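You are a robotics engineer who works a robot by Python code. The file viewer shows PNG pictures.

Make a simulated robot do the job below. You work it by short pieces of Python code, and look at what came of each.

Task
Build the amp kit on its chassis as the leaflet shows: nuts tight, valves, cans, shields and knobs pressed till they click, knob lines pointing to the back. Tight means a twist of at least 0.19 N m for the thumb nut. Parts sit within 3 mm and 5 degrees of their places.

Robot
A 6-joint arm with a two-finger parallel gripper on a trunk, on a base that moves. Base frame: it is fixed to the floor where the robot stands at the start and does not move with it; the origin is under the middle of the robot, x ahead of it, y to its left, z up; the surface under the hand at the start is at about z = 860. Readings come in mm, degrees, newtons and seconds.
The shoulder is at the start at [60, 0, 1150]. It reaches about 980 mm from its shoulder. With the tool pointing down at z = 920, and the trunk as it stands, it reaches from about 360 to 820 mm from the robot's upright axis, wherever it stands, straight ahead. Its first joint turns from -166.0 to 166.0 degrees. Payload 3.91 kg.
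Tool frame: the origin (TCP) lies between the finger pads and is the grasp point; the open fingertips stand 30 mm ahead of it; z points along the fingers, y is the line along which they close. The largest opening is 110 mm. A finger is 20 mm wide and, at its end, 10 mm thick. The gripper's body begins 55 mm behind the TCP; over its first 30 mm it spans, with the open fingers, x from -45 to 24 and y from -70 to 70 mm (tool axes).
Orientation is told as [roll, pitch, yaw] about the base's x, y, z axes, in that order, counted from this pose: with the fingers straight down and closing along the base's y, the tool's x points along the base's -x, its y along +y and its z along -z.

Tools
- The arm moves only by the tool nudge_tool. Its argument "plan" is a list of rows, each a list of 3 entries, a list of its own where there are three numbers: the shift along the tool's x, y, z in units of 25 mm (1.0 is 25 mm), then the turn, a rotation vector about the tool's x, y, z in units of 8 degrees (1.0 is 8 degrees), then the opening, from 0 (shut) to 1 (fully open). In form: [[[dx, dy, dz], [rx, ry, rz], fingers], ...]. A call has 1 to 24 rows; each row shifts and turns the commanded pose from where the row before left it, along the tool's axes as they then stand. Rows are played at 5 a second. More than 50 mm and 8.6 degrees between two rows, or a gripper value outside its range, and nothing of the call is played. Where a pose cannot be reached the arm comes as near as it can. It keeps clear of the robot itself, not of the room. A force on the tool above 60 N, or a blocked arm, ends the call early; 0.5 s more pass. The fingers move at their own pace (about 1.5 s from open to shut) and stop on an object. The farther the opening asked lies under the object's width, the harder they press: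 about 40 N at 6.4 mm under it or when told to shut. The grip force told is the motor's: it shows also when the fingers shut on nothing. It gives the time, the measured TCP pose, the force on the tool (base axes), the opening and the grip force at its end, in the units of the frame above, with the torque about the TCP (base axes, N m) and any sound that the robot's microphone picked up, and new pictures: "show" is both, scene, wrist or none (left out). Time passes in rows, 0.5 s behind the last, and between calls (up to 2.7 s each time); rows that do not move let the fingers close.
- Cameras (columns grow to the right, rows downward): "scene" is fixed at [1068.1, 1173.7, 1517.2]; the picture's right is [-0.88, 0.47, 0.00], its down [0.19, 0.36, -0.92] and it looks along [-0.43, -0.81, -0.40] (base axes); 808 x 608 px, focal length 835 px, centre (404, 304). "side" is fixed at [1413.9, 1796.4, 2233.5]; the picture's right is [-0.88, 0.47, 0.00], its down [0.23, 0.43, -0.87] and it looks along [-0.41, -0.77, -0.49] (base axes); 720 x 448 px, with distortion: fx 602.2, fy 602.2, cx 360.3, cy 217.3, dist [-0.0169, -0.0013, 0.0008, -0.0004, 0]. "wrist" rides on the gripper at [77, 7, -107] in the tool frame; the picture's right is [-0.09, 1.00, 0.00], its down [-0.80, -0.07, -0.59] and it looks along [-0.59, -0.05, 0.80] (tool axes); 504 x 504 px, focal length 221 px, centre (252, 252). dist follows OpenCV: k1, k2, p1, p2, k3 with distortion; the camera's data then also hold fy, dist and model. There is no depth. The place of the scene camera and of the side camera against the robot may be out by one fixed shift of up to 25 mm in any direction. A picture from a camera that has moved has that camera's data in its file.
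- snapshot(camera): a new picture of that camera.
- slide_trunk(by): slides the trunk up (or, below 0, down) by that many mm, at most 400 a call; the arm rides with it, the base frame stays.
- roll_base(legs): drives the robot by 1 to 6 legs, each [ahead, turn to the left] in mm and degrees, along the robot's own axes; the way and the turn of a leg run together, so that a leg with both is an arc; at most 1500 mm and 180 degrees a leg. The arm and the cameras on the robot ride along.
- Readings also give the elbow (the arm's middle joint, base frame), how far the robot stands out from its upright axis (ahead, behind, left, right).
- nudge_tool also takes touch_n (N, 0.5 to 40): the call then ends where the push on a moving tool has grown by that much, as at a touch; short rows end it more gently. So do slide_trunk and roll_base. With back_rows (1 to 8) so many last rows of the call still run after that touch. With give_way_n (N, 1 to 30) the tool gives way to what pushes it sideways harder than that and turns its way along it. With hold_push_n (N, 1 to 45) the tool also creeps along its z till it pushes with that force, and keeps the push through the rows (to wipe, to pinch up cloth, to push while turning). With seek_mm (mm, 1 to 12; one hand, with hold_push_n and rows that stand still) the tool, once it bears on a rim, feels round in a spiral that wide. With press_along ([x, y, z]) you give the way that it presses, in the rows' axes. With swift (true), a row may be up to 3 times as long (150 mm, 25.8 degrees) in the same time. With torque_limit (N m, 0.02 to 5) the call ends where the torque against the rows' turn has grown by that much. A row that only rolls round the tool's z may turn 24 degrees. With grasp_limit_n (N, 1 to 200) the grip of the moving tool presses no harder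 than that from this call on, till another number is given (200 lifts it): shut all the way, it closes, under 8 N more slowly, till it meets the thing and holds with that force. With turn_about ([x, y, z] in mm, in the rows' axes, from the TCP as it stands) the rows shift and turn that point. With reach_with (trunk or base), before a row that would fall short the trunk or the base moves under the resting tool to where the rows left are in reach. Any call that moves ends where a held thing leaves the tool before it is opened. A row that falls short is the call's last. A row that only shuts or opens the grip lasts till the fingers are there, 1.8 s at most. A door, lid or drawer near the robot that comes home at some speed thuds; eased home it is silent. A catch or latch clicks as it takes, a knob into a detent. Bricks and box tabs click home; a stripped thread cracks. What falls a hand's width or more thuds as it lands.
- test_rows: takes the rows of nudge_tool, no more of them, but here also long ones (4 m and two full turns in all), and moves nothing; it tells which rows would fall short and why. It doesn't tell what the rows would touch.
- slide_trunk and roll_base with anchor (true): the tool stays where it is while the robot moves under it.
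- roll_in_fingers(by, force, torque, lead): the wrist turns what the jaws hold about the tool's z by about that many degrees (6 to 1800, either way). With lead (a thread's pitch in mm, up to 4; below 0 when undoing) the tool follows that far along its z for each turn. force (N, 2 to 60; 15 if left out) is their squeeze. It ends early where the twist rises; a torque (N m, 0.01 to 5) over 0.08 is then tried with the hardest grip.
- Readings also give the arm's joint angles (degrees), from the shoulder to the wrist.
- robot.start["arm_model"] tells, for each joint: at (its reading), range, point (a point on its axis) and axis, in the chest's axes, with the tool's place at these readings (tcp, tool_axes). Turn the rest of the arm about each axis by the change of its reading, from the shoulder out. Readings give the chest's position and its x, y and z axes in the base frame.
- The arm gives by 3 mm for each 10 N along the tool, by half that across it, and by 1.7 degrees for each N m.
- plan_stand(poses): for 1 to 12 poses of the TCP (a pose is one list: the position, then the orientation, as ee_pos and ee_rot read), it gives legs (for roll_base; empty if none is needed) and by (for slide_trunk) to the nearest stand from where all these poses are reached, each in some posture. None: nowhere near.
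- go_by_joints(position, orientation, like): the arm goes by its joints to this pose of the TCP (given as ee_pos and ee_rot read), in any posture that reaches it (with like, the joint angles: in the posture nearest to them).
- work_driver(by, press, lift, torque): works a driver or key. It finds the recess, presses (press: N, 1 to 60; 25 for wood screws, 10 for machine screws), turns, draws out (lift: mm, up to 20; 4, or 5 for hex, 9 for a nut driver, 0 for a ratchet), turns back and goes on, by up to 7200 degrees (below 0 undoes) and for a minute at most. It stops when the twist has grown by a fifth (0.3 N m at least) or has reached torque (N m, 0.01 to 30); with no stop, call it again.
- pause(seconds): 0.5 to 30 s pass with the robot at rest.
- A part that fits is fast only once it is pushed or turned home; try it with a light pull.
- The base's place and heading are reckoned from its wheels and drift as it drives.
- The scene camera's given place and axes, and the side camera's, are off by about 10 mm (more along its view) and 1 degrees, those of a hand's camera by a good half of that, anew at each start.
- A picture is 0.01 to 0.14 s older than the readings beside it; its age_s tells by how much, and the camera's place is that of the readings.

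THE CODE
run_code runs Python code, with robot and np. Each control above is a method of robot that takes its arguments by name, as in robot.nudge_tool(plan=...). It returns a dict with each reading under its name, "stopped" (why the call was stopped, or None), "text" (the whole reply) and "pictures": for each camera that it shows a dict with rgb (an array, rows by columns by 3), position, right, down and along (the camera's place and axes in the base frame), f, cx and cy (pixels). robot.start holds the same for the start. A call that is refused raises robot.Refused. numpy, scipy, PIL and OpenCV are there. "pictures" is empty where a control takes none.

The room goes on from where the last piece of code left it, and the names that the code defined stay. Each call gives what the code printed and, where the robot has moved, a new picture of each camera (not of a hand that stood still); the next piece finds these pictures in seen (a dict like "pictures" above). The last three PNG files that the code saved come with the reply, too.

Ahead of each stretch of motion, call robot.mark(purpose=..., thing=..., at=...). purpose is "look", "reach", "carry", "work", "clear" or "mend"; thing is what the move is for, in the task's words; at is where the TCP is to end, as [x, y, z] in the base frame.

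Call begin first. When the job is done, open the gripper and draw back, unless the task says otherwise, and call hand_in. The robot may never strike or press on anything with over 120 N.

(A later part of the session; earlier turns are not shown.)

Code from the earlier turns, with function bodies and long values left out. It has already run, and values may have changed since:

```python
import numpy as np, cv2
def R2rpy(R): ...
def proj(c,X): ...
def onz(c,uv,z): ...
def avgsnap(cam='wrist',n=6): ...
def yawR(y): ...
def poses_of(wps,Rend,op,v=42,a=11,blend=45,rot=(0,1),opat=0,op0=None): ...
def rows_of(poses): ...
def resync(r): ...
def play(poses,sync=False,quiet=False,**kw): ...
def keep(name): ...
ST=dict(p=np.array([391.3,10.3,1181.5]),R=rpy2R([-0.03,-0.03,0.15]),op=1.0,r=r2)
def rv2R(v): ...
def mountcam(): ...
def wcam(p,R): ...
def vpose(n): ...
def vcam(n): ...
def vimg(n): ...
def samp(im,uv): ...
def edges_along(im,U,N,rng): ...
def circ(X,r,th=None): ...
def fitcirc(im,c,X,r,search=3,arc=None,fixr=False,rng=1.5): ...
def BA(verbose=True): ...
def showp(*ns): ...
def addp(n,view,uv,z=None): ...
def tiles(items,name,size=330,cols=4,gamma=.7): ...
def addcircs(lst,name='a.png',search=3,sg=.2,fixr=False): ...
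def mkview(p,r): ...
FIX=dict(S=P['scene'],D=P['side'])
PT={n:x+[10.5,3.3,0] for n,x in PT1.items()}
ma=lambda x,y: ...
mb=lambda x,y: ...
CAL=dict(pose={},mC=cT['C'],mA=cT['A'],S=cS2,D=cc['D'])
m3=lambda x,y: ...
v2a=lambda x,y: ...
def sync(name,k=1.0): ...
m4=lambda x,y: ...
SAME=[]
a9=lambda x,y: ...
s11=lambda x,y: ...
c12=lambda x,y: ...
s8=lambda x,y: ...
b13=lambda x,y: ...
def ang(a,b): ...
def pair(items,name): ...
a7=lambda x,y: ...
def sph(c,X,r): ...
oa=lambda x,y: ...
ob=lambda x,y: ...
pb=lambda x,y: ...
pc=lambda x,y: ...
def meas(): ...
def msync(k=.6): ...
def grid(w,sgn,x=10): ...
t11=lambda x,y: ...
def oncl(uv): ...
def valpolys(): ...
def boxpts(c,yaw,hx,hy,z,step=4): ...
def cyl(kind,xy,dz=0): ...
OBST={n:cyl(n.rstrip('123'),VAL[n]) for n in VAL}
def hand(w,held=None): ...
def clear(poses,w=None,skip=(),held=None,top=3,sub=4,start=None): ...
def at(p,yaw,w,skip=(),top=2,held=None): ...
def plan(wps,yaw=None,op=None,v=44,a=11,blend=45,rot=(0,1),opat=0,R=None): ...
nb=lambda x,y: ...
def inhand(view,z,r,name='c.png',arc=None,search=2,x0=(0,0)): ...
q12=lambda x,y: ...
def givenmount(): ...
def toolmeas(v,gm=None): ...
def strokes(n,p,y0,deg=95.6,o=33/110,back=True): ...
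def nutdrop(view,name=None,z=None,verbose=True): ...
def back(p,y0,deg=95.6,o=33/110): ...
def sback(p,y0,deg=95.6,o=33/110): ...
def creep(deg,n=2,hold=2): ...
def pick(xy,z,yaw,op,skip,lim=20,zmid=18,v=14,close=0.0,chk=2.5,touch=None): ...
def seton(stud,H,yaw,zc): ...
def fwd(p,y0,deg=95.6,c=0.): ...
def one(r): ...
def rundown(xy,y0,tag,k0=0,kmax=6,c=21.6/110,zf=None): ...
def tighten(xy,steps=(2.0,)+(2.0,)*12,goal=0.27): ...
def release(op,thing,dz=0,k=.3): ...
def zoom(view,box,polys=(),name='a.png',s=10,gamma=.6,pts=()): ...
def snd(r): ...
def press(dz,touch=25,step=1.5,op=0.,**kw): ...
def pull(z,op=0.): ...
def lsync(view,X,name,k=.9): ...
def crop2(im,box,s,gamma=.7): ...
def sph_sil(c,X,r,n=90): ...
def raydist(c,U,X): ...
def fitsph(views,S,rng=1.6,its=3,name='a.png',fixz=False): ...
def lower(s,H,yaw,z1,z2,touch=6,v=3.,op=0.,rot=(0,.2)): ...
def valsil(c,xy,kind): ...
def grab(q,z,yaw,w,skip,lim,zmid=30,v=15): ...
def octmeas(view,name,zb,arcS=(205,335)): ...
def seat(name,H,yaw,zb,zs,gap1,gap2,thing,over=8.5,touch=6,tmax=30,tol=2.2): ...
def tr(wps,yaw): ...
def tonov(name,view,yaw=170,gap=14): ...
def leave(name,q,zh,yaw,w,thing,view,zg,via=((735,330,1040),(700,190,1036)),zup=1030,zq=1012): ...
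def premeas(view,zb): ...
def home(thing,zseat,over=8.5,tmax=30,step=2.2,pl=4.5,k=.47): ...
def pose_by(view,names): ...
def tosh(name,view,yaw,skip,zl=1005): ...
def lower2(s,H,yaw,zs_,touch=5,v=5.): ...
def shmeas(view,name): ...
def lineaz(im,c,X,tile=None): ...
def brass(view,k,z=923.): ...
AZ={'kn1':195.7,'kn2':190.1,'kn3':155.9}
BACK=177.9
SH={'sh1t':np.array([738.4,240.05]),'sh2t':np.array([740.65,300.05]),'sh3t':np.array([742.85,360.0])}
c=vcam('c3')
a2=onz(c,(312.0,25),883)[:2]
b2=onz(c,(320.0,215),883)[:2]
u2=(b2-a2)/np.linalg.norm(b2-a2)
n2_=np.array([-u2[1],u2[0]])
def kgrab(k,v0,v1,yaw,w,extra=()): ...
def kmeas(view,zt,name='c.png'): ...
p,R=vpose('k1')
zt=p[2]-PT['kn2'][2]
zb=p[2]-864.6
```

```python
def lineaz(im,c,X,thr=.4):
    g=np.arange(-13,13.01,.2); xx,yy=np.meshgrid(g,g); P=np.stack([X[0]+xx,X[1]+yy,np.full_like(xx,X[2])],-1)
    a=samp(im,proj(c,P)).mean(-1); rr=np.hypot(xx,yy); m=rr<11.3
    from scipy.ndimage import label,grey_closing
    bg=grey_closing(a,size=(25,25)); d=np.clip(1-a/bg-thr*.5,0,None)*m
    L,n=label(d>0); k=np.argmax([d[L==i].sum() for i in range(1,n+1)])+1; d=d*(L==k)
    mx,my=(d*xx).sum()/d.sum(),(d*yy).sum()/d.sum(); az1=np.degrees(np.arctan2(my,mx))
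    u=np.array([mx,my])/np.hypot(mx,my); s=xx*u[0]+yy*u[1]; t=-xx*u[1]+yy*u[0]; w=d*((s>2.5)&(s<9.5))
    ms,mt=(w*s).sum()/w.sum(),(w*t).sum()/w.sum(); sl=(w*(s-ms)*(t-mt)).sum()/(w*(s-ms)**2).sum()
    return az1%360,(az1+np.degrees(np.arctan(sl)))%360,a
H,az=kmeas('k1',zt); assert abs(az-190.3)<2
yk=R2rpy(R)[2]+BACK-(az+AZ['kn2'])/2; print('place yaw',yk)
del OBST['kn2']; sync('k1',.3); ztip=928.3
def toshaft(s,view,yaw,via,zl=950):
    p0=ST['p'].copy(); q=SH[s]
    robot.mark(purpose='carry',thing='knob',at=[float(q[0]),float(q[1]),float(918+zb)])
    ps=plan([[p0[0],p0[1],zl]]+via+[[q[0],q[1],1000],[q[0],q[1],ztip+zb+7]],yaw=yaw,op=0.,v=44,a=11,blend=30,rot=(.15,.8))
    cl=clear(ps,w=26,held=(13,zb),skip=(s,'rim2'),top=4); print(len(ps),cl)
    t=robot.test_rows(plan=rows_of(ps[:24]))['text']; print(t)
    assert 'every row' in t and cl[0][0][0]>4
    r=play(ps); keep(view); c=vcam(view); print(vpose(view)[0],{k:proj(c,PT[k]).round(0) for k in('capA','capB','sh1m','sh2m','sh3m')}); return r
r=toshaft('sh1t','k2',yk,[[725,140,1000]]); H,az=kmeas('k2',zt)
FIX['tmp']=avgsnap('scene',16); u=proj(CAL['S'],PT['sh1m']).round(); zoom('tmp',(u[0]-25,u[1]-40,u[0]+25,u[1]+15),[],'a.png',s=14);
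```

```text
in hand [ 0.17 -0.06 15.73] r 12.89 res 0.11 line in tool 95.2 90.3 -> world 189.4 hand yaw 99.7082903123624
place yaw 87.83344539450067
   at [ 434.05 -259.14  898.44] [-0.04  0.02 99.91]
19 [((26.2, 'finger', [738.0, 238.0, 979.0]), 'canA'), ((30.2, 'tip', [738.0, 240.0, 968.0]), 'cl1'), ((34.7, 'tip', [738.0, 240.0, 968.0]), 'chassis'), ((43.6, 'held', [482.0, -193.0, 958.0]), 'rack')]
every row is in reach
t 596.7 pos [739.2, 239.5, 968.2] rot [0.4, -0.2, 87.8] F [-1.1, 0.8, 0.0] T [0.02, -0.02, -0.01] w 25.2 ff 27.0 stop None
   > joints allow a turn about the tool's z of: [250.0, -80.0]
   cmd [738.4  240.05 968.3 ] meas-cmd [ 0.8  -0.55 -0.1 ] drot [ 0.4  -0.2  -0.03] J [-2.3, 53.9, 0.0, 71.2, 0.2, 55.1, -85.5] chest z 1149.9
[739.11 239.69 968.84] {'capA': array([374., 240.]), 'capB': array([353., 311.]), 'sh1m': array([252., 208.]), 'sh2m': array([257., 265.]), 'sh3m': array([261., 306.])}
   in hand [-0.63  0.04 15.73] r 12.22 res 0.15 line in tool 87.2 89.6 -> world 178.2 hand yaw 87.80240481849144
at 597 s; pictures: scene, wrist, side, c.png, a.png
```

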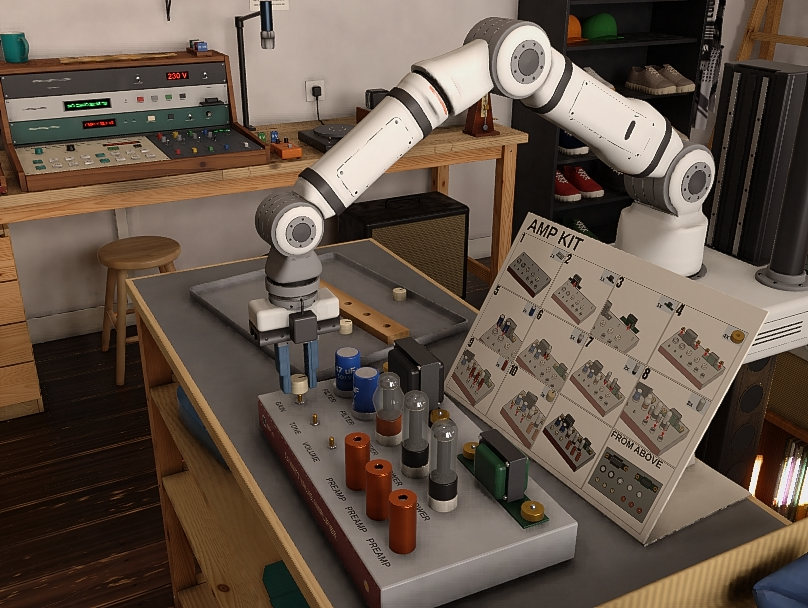

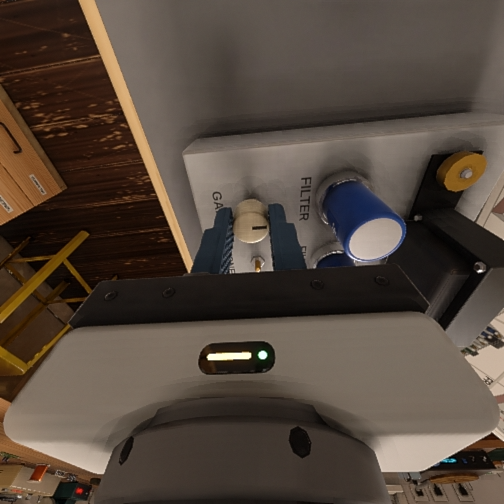

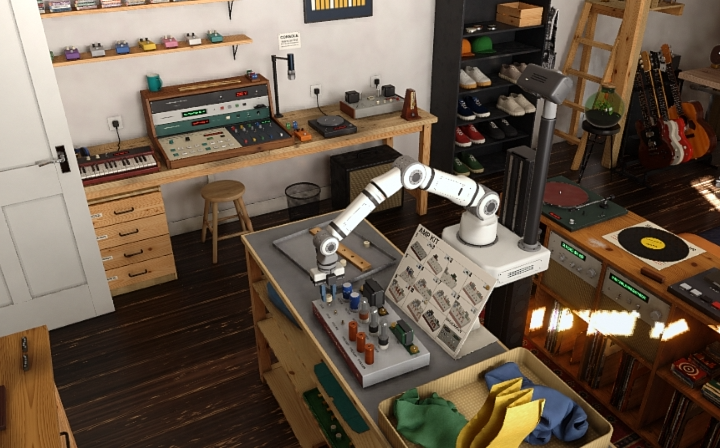

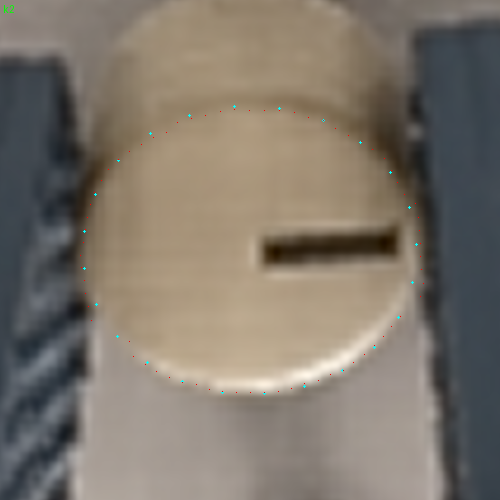

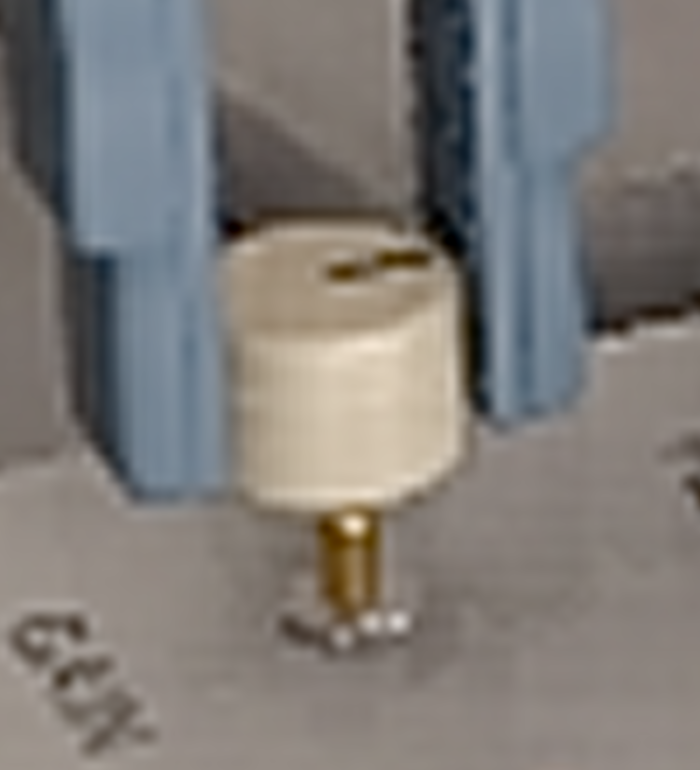

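```python
addcircs([('k2','capA')],'b.png',search=2); 
if ('capA','cl1') not in SAME: SAME.append(('capA','cl1'))
BA(False); print(vpose('k2')[0],R2rpy(vpose('k2')[1])); showp('capA','cl1')
sync('k2',.85); H=np.array([-.1,0,zb])
r,T=lower(SH['sh1t'],H,yk,ztip+zb+2.5,ztip+zb-5,touch=5,v=2.4); print('knob bottom',r['ee_pos'][2]-zb)
if r['stopped']: ST['p']=np.array([T[0],T[1],r['ee_pos'][2]-.45*r['contact_force'][2]]); ST['R']=yawR(yk)
```

```text
k2 capA [665.76 243.27 976.5 ] d [-0.78  0.43] r 14.71 res 0.06
[739.56 239.68 968.6 ] [ 0.31 -0.18 87.8 ]
capA [666.45 242.99 976.6 ] sd [0.12 0.15 0.55] ['g9', 'k2']
cl1 [666.46 242.98 926.49] sd [0.11 0.15 0.49] ['S', 'D', 'n2', 'o2', 'n3', 'n4', 'n7', 'n6', 'n10', 'c2', 'c5']
   at [739.39 239.74 968.56] [ 0.26 -0.16 87.81]
t 598.3 pos [738.7, 239.8, 956.0] rot [-0.2, 0.1, 87.8] F [-1.7, -0.3, -0.4] T [0.02, 0.03, 0.0] w 25.2 ff 27.1 stop None
   > joints allow a turn about the tool's z of: [250.0, -80.0]
   cmd [738.4  239.95 956.3 ] meas-cmd [ 0.3  -0.15 -0.3 ] drot [-0.2   0.1  -0.03] J [-2.4, 54.6, 0.0, 71.9, -0.1, 53.3, -85.2] chest z 1149.8
   target [738.4  239.95] []
knob bottom 923.0045258645634
at 598 s; pictures: scene, wrist, side, b.png
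```

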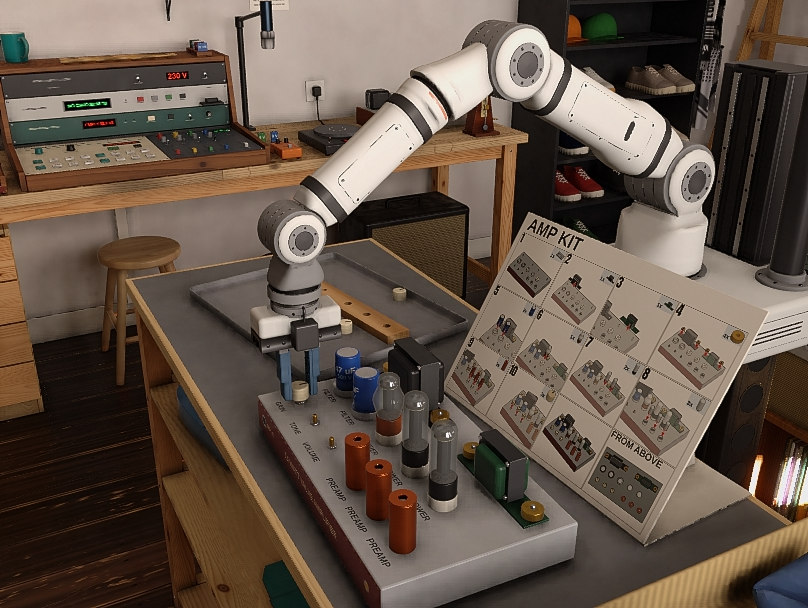

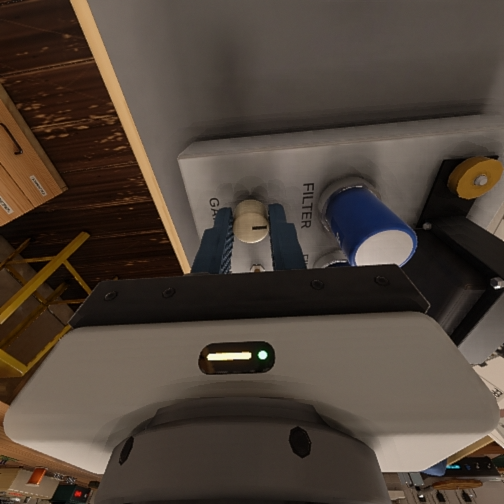

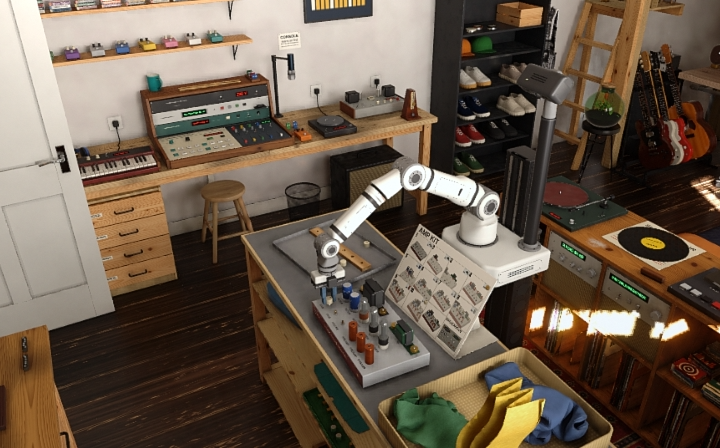

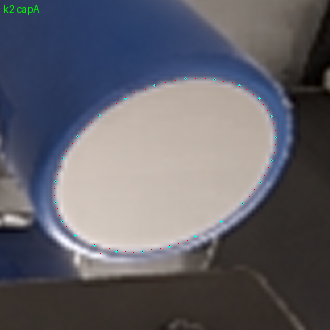

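```python
r=home('knob',917.3+zb,over=7,tmax=20,step=1.8,pl=3.5,k=.53); keep('k3'); H,az=kmeas('k3',zt)
FIX['tmp']=avgsnap('scene',16); u=proj(CAL['S'],PT['sh1m']).round(); zoom('tmp',(u[0]-25,u[1]-25,u[0]+25,u[1]+15),[],'a.png',s=14);
```

```text
t 600.1 pos [738.4, 239.0, 950.5] [-0.3, 0.0, 88.0] F [0.1, 1.8, 13.0] T [-0.02, 0.13, 0.05] w 25.2  ['heard: snap']
   gap 0.2
  pull t 601.2 pos [738.4, 239.0, 950.5] cmd z 952.0 F [0.3, 2.7, -1.8] w 25.2  ['mean force: [0.63, 2.22, -1.22]']
   in hand [ 0.29 -0.1  15.73] r 12.97 res 0.12 line in tool 96.8 89.8 -> world 178.1 hand yaw 87.91037014798275
at 601 s; pictures: scene, wrist, side, c.png, a.png
```

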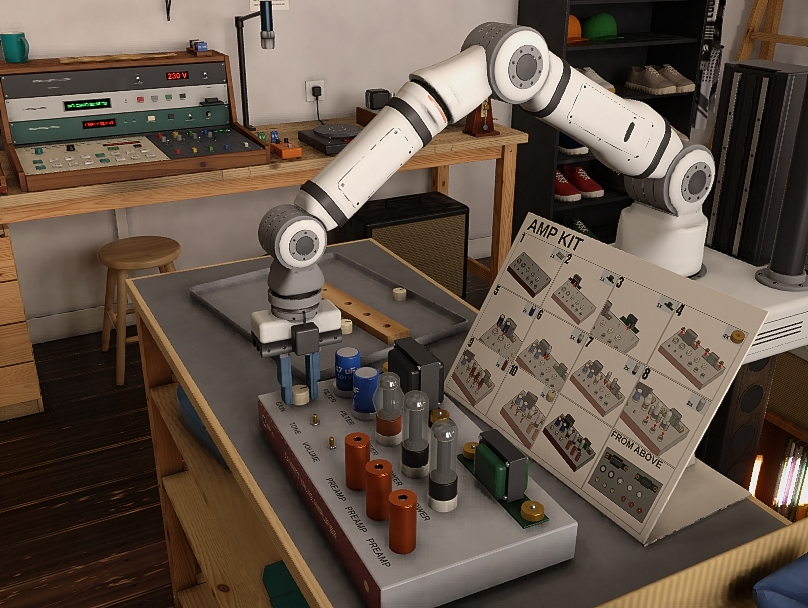

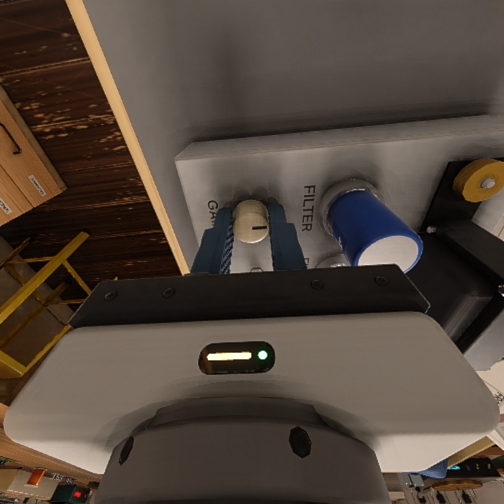

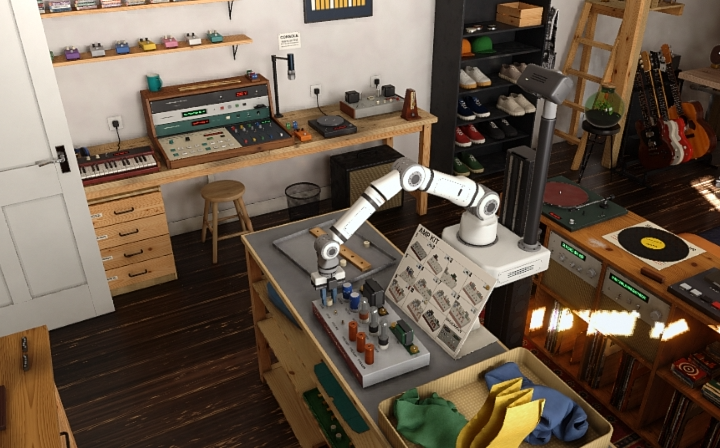

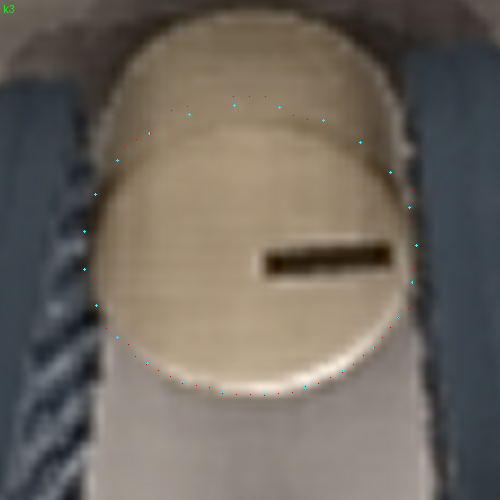

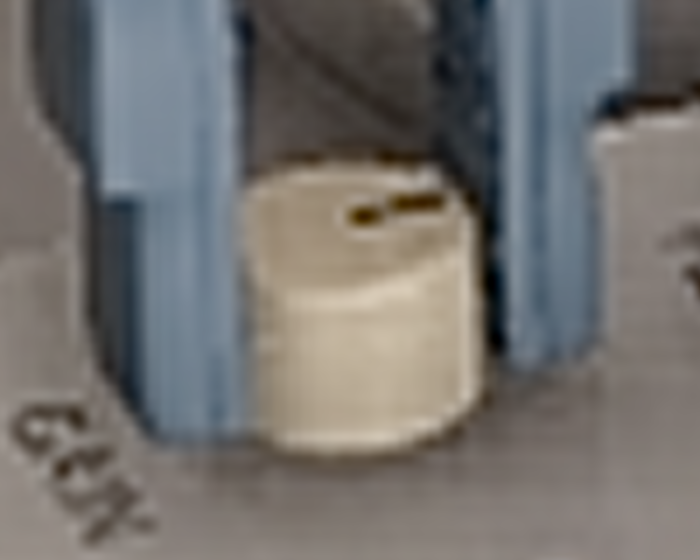

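```python
r=pull(953.2); assert r['contact_force'][2]<-2.2 and r['ee_pos'][2]<951.3
r=release(36/110,'knob',dz=-1.5,k=.3)
OBST['knobA']=np.array([[*SH['sh1t'],13,936.]])
r=leave('sh1t',PT['kn3'][:2],925,25,35,'knob','k4',898.5,via=((705,150,995),),zup=995,zq=965)
```

```text
pull t 601.9 pos [738.4, 239.0, 950.5] cmd z 953.2 F [0.4, 2.9, -4.9] w 25.2  ['mean force: [0.94, 2.69, -3.81]']
  t 602.7 pos [737.9, 239.4, 951.4] yaw [-0.2, 0.0, 88.0] F [0.4, -1.4, 0.1] Tz 0.0 w 36.3 ff 0.1  []
   cmd [738.4  239.95 951.7 ] [ 0.    0.   87.83]
   meas [738.26 239.52 952.01] [-0.21 -0.01 87.93] err [-0.14 -0.43  0.31]
16 [((5.0, 'tip', [738.0, 240.0, 963.0]), 'knobA'), ((12.8, 'tip', [549.0, -32.0, 925.0]), 'kn3'), ((17.6, 'tip', [549.0, -32.0, 925.0]), 'rack'), ((20.3, 'finger', [737.0, 237.0, 980.0]), 'canA'), ((22.2, 'tip', [738.0, 240.0, 953.0]), 'chassis')]
every row is in reach
t 606.3 pos [548.9, -33.5, 924.2] rot [-0.2, -0.2, 24.8] F [-0.1, 0.0, 0.0] T [0.01, -0.01, 0.01] w 34.5 ff 0.1 stop None
   > joints allow a turn about the tool's z of: [220.0, -120.0]
   cmd [548.92 -31.99 925.  ] meas-cmd [-0.02 -1.51 -0.8 ] drot [-0.2 -0.2 -0.2] J [27.2, 42.9, 0.0, 103.7, 0.3, 33.2, -52.1] chest z 1150.3
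[548.57 -33.2  924.51] {'kn1': array([ 172., -270.]), 'kn3': array([253., 211.])}
at 606 s; pictures: scene, wrist, side
```

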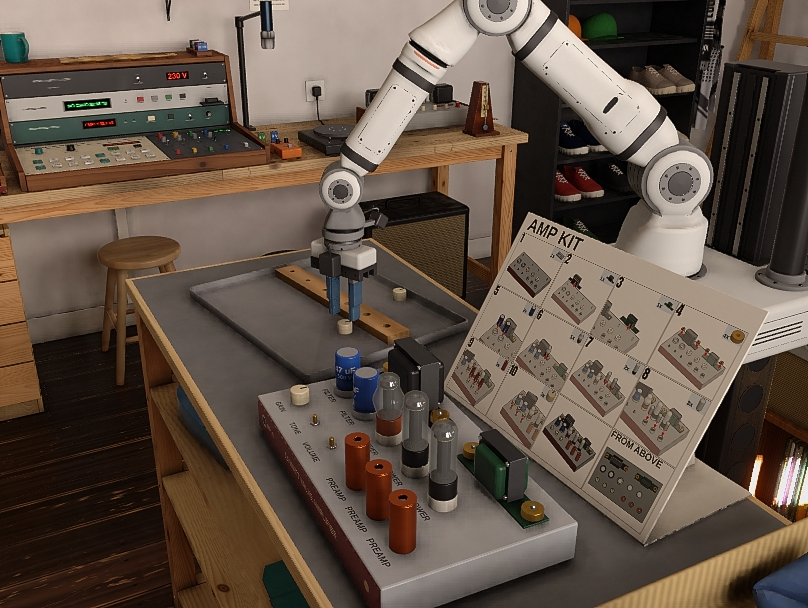

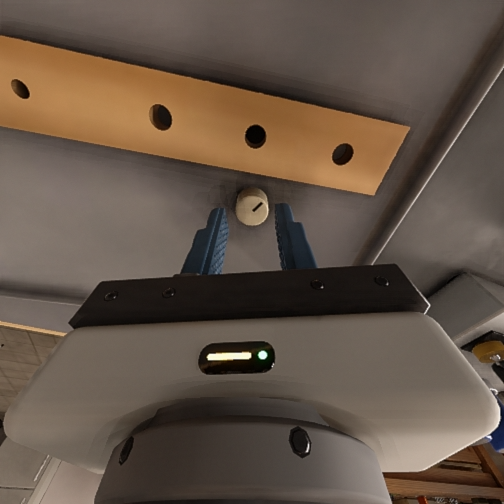

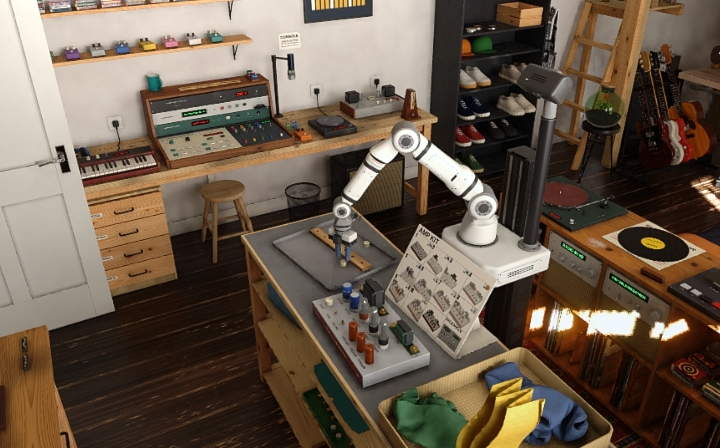

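```python
r=kgrab('kn3','k4','k5',25,35); assert 23.5<r['grip_width']<27
p,R=vpose('k5'); zt0=zt; zt=p[2]-PT['kn3'][2]; zb=p[2]-864.6; print(p,zt,zb,'expected',(np.r_[PT['kn3'][:2],p[2]]-p)@R)
H,az=kmeas('k5',zt); assert abs(az-AZ['kn3'])<3
yk=R2rpy(R)[2]+BACK-(az+AZ['kn3'])/2; print('place yaw',yk)
del OBST['kn3']; sync('k5',.3)
r=toshaft('sh2t','k6',yk,[[730,160,1002]]); H,az=kmeas('k6',zt)
def kfar(v,z): return fitcirc(vimg(v),mountcam(),[0,0,z],12.3,search=2,arc=[(110,250)],fixr=True)[0]
print('far edge',kfar('k6',zt),kfar('k5',zt),'before',kfar('k2',zt0),kfar('k1',zt0))
FIX['tmp']=avgsnap('scene',16); u=proj(CAL['S'],PT['sh2m']).round(); zoom('tmp',(u[0]-25,u[1]-40,u[0]+25,u[1]+15),[],'a.png',s=14);
```

```text
k4 kn3 [549.31 -32.19 881.88] d [ 0.39 -0.2 ] r 12.92 res 0.10
[548.3  -33.03 924.41]
   at [548.43 -32.82 924.53] [-0.09 -0.19 24.83]
[((11.8, 'tip', [549.0, -32.0, 911.0]), 'rack'), ((128.6, 'cam', [549.0, -32.0, 899.0]), 'kn1'), ((133.5, 'cam', [549.0, -32.0, 899.0]), 'rim2')]
t 608.8 pos [550.0, -31.8, 899.2] rot [0.3, 0.2, 25.2] F [-0.7, 0.8, 0.1] T [0.0, -0.01, -0.02] w 25.2 ff 27.7 stop None
   > mean force: [-0.17, 0.29, 0.03]
   > joints allow a turn about the tool's z of: [220.0, -120.0]
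   cmd [548.94 -32.01 898.8 ] meas-cmd [1.06 0.21 0.4 ] drot [0.3 0.2 0.2] J [27.0, 45.9, 0.0, 102.9, 0.2, 31.5, -52.4] chest z 1150.3
[550.24 -32.2  899.51] 17.607325958919205 34.91180454464518 expected [1.1  0.73 0.01]
   in hand [ 0.78  0.12 17.61] r 12.94 res 0.16 line in tool 55.1 50.7 -> world 154.6 hand yaw 25.27004563408206
place yaw 47.94336349369098
   at [549.33 -32.07 899.01] [ 0.1   0.05 25.08]
15 [((13.2, 'held', [549.0, -32.0, 905.0]), 'rack'), ((25.8, 'finger', [741.0, 298.0, 980.0]), 'canB'), ((26.6, 'tip', [741.0, 300.0, 970.0]), 'knobA'), ((27.7, 'tip', [735.0, 232.0, 1001.0]), 'canA')]
every row is in reach
t 612.2 pos [742.0, 301.4, 969.0] rot [0.1, 0.1, 47.8] F [0.1, 0.4, 0.4] T [0.03, 0.0, -0.02] w 25.2 ff 27.6 stop None
   > joints allow a turn about the tool's z of: [210.0, -130.0]
   cmd [740.65 300.05 970.21] meas-cmd [ 1.35  1.35 -1.21] drot [ 0.1   0.1  -0.14] J [-7.6, 54.8, 0.0, 69.2, -0.1, 56.2, -40.2] chest z 1150.3
[741.62 300.74 969.38] {'capA': array([275.,  27.]), 'capB': array([366., 165.]), 'sh1m': array([190., 149.]), 'sh2m': array([251., 207.]), 'sh3m': array([298., 250.])}
   in hand [ 0.52 -0.04 17.61] r 12.79 res 0.16 line in tool 53.3 50.8 -> world 177.1 hand yaw 47.881476066622824
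far edge [ 0.01  0.14 17.61] [ 0.05  0.25 17.61] before [-0.47 -0.05 15.73] [-0.57 -0.06 15.73]
at 612 s; pictures: scene, wrist, side, b.png, c.png, a.png
```

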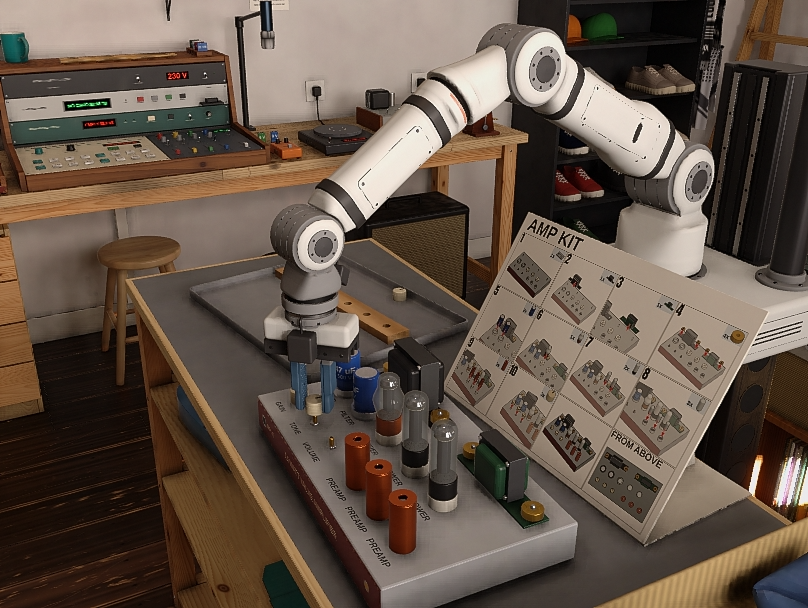

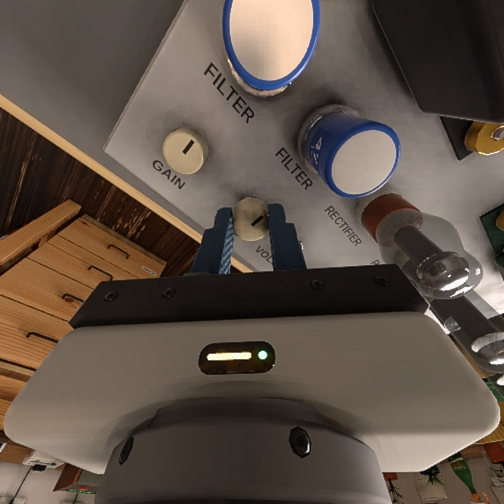

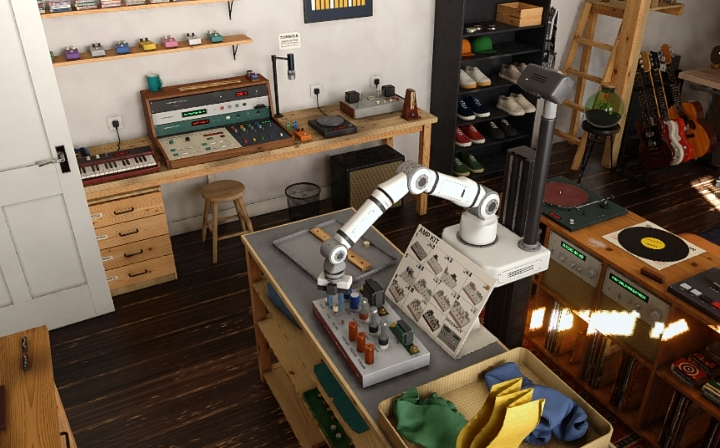

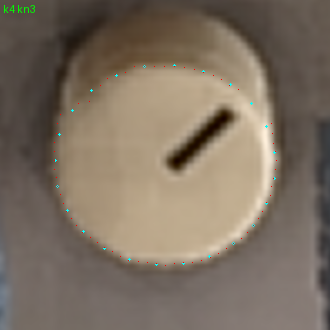

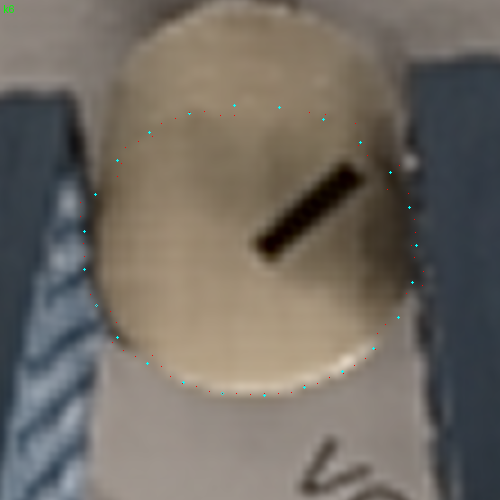

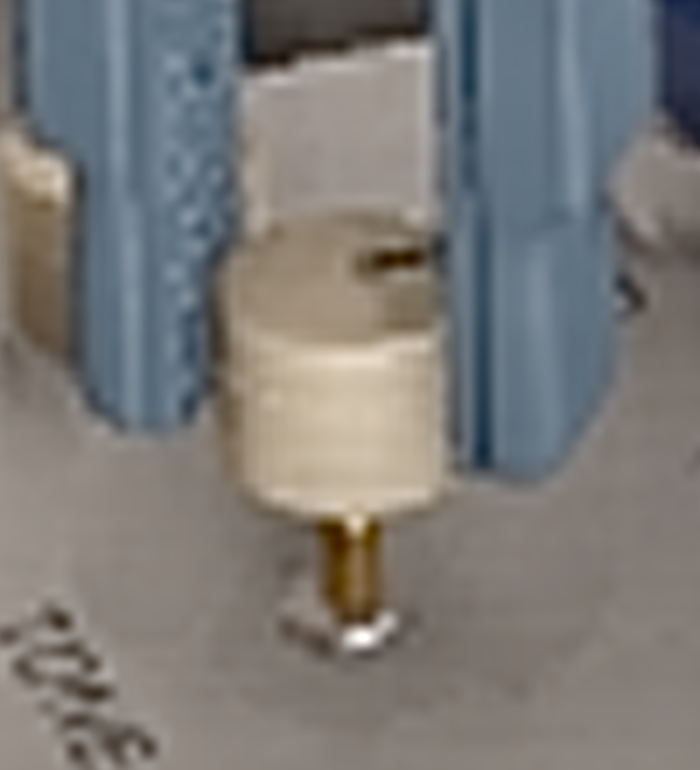

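```python
c=vcam('k6'); X,rr,res,E=fitcirc(vimg('k6'),c,[*SH['sh1t'],934.8],12.9,search=2); print('knob A',X,rr,lineaz(vimg('k6'),c,X)[:2])
addcircs([('k6','capB'),('k6','capA',[(-30,150)])],'b.png',search=2); BA(False); print(vpose('k6')[0],R2rpy(vpose('k6')[1]))
sync('k6',.85); H=np.array([.35,0,zb]); yk+=.3
r,T=lower(SH['sh2t'],H,yk,ztip+zb+2.5,ztip+zb-5,touch=5,v=2.4); g=r['ee_pos'][2]-zb; print('knob bottom',g)
if r['stopped']: ST['p']=np.array([T[0],T[1],r['ee_pos'][2]-.45*r['contact_force'][2]]); ST['R']=yawR(yk)
elif g<925 and r['contact_force'][2]<3:
    r=home('knob',917.3+zb,over=7,tmax=20,step=1.8,pl=4.5,k=.54); keep('k7'); H,az=kmeas('k7',zt)
```

```text
knob A [739.27 239.57 934.8 ] 12.781122140072112 (np.float64(179.58588541126932), np.float64(178.2387196113234))
k6 capB [669.92 307.08 976.72] d [ 0.94 -0.81] r 14.59 res 0.01
k6 capA [667.33 242.15 976.61] d [ 0.87 -0.82] r 14.65 res 0.04
[740.79 301.49 969.39] [ 0.06  0.14 47.88]
   at [740.77 301.27 969.51] [ 0.05  0.12 47.89]
t 614.1 pos [741.0, 300.9, 957.3] rot [0.1, 0.3, 48.3] F [-0.5, -0.7, -0.6] T [0.03, 0.03, -0.05] w 25.2 ff 27.8 stop None
   > joints allow a turn about the tool's z of: [210.0, -130.0]
   cmd [740.88 300.31 958.21] meas-cmd [ 0.12  0.59 -0.91] drot [0.1  0.3  0.06] J [-7.5, 55.7, 0.0, 69.2, 0.0, 55.2, -40.8] chest z 1150.2
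   target [740.88 300.31] []
knob bottom 922.3881954553548
  t 615.9 pos [740.4, 300.9, 952.3] [0.1, 0.1, 48.5] F [-0.3, 1.2, 13.8] T [0.06, 0.08, -0.02] w 25.2  ['heard: snap']
   gap 0.1
  pull t 617.0 pos [740.5, 300.9, 952.3] cmd z 955.1 F [2.0, 2.3, -4.3] w 25.2  ['mean force: [1.41, 2.6, -4.12]']
   in hand [ 0.6  -0.1  17.61] r 13.01 res 0.16 line in tool 54.4 51.1 -> world 177.4 hand yaw 48.47655892200263
at 617 s; pictures: scene, wrist, side, b.png, c.png
```

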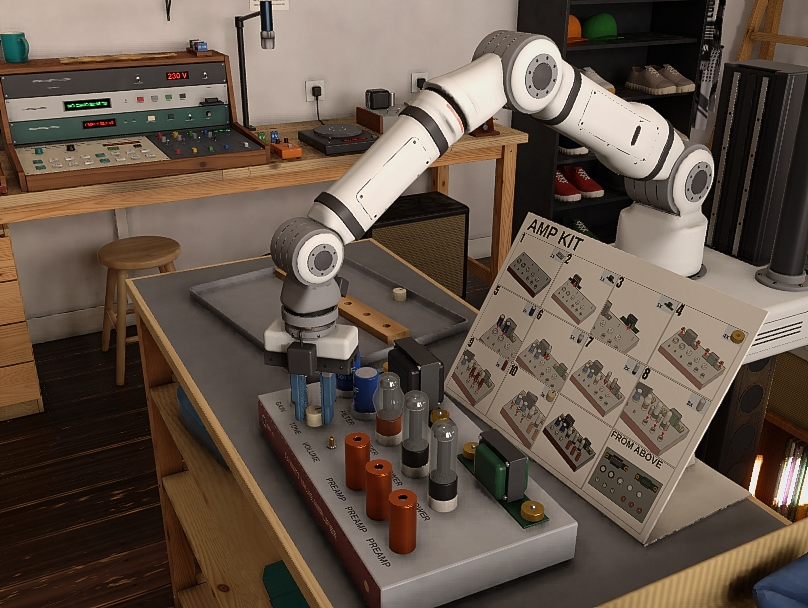

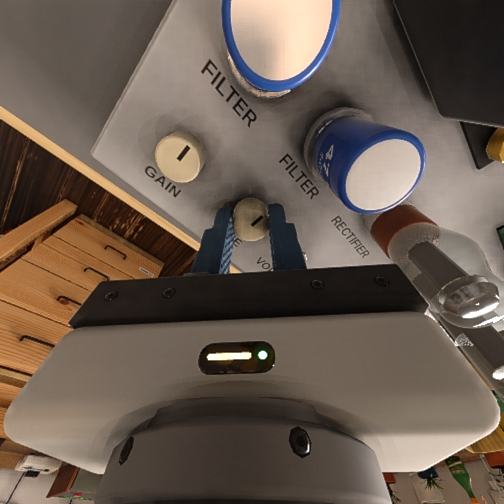

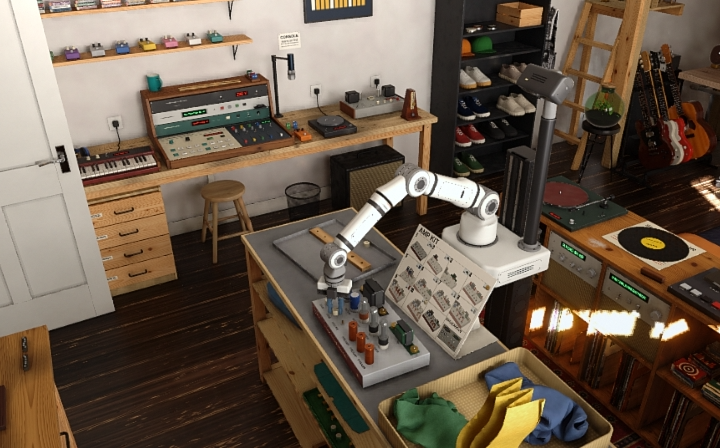

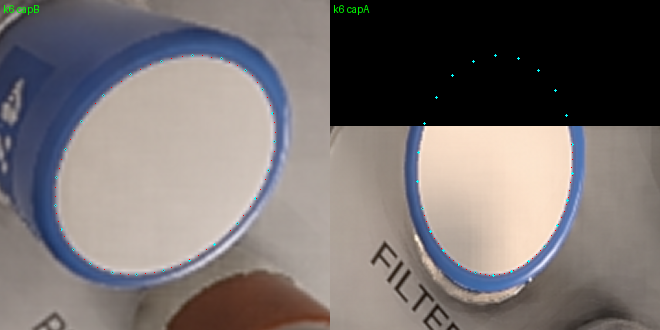

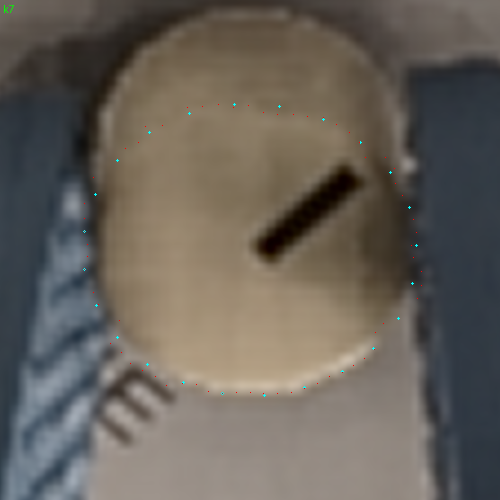

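```python
r=release(36/110,'knob',dz=-1.5,k=.3)
OBST['knobB']=np.array([[*SH['sh2t'],13,936.]])
r=leave('sh2t',PT['kn1'][:2],925,10,35,'knob','k8',898.8,via=((725,175,1005),),zup=1002,zq=968)
```

```text
t 617.9 pos [739.9, 299.6, 953.6] yaw [-0.3, 0.1, 48.4] F [-0.3, -0.3, 0.7] Tz -0.04 w 36.0 ff 0.1  []
   cmd [740.88 300.31 953.59] [ 0.    0.   48.24]
   meas [739.87 299.49 953.23] [-0.31  0.1  48.4 ] err [-1.02 -0.82 -0.36]
18 [((4.9, 'tip', [741.0, 300.0, 955.0]), 'knobB'), ((12.8, 'tip', [397.0, -115.0, 925.0]), 'kn1'), ((13.0, 'tip', [397.0, -115.0, 925.0]), 'rim2'), ((20.7, 'tip', [731.0, 223.0, 1004.0]), 'canA'), ((22.3, 'finger', [740.0, 296.0, 984.0]), 'canB')]
every row is in reach
t 621.9 pos [398.0, -115.7, 925.1] rot [-0.1, 0.1, 10.0] F [-1.2, 0.2, -1.1] T [0.04, 0.0, -0.02] w 35.0 ff 0.1 stop None
   > joints allow a turn about the tool's z of: [220.0, -110.0]
   cmd [ 397.37 -114.61  925.  ] meas-cmd [ 0.63 -1.09  0.1 ] drot [-0.1  0.1 -0. ] J [45.0, 36.6, 0.0, 118.0, -0.3, 25.5, -54.6] chest z 1149.9
[ 398.11 -115.75  925.06] {'kn1': array([253., 210.])}
at 622 s; pictures: scene, wrist, side
```

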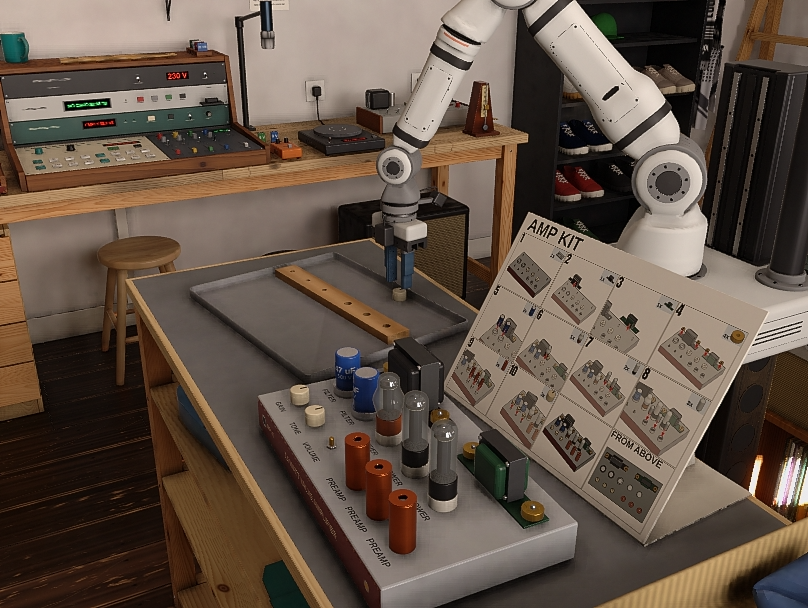

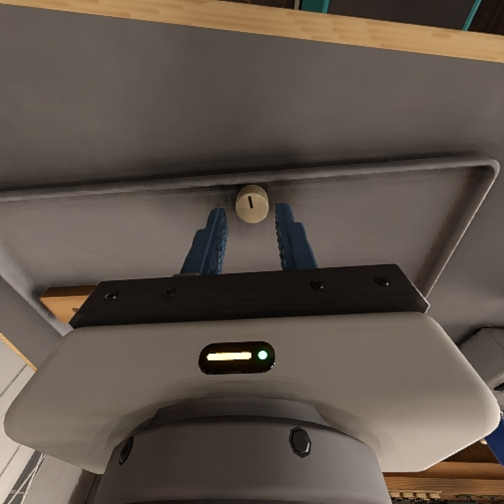

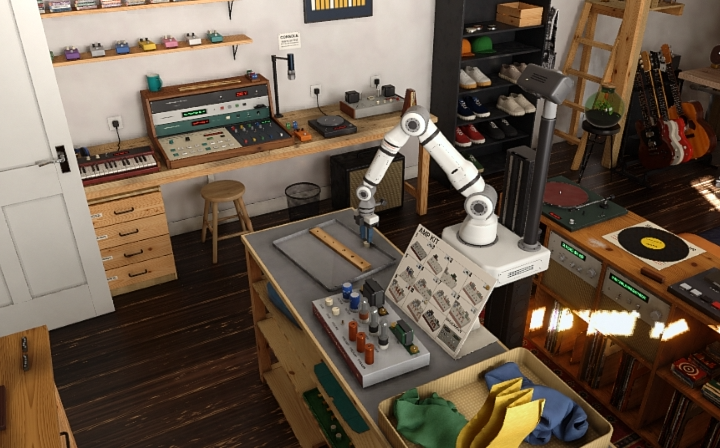

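```python
r=kgrab('kn1','k8','k9',10,35); assert 23.5<r['grip_width']<27
p,R=vpose('k9'); zt=p[2]-PT['kn1'][2]; zb=p[2]-864.6; print(p,zt,zb,'expected',(np.r_[PT['kn1'][:2],p[2]]-p)@R)
H,az=kmeas('k9',zt); assert abs(az-AZ['kn1'])<3
yk=R2rpy(R)[2]+BACK-(az+AZ['kn1'])/2; print('place yaw',yk)
del OBST['kn1']; sync('k9',.3)
r=toshaft('sh3t','l0',yk,[[742,175,1005]]); H,az=kmeas('l0',zt)
print('far edge',kfar('l0',zt),kfar('k9',zt))
FIX['tmp']=avgsnap('scene',16); u=proj(CAL['S'],PT['sh3m']).round(); zoom('tmp',(u[0]-25,u[1]-40,u[0]+25,u[1]+15),[],'a.png',s=14);
```

```text
k8 kn1 [ 396.83 -115.09  881.93] d [-0.54 -0.48] r 12.87 res 0.10
[ 398.45 -115.36  925.22]
   at [ 398.24 -115.21  925.18] [-0.04  0.08  9.98]
[((8.3, 'tip', [397.0, -115.0, 899.0]), 'rim2'), ((79.0, 'tip', [398.0, -115.0, 917.0]), 'rack'), ((204.5, 'body', [397.0, -115.0, 899.0]), 'rim')]
t 624.4 pos [396.5, -114.3, 897.9] rot [-0.1, 0.2, 10.0] F [-0.4, 0.1, 1.1] T [0.01, 0.02, 0.0] w 25.2 ff 27.3 stop None
   > mean force: [-0.03, 0.11, 0.15]
   > joints allow a turn about the tool's z of: [220.0, -110.0]
   cmd [ 397.32 -114.65  898.8 ] meas-cmd [-0.82  0.35 -0.9 ] drot [-0.1  0.2  0. ] J [45.0, 40.0, 0.0, 117.9, -0.4, 22.2, -54.4] chest z 1149.9
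[ 396.56 -114.8   898.27] 16.393082054950128 33.66925983454996 expected [-0.78  0.02 -0.  ]
   in hand [-0.31  0.14 16.39] r 12.85 res 0.13 line in tool 349.9 354.2 -> world 195.8 hand yaw 9.986982501600512
place yaw -7.876133388526114
   at [ 397.09 -114.69  898.64] [-0.02  0.05 10.  ]
20 [((23.9, 'tip', [743.0, 360.0, 969.0]), 'knobB'), ((32.9, 'held', [742.0, 268.0, 1002.0]), 'knobA'), ((34.5, 'tip', [743.0, 360.0, 969.0]), 'sh2t'), ((36.7, 'body', [743.0, 360.0, 969.0]), 'rectA')]
every row is in reach
t 628.9 pos [742.9, 361.5, 969.2] rot [0.2, 0.0, -7.9] F [-0.2, 0.4, -0.6] T [0.02, 0.01, -0.01] w 25.2 ff 27.4 stop None
   > joints allow a turn about the tool's z of: [150.0, -190.0]
   cmd [742.85 360.   968.97] meas-cmd [0.05 1.5  0.23] drot [ 0.2   0.   -0.02] J [-12.5, 56.4, 0.0, 65.7, 0.2, 57.7, 20.4] chest z 1149.9
[742.79 361.78 968.97] {'capA': array([-30., 165.]), 'capB': array([ 94., 137.]), 'sh1m': array([112., 232.]), 'sh2m': array([178., 221.]), 'sh3m': array([249., 209.])}
   in hand [ 0.04 -0.04 16.39] r 12.74 res 0.11 line in tool 351.5 353.7 -> world 178.4 hand yaw -7.877760353850233
far edge [-0.47 -0.04 16.39] [-0.91 -0.01 16.39]
at 629 s; pictures: scene, wrist, side, b.png, c.png, a.png
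```

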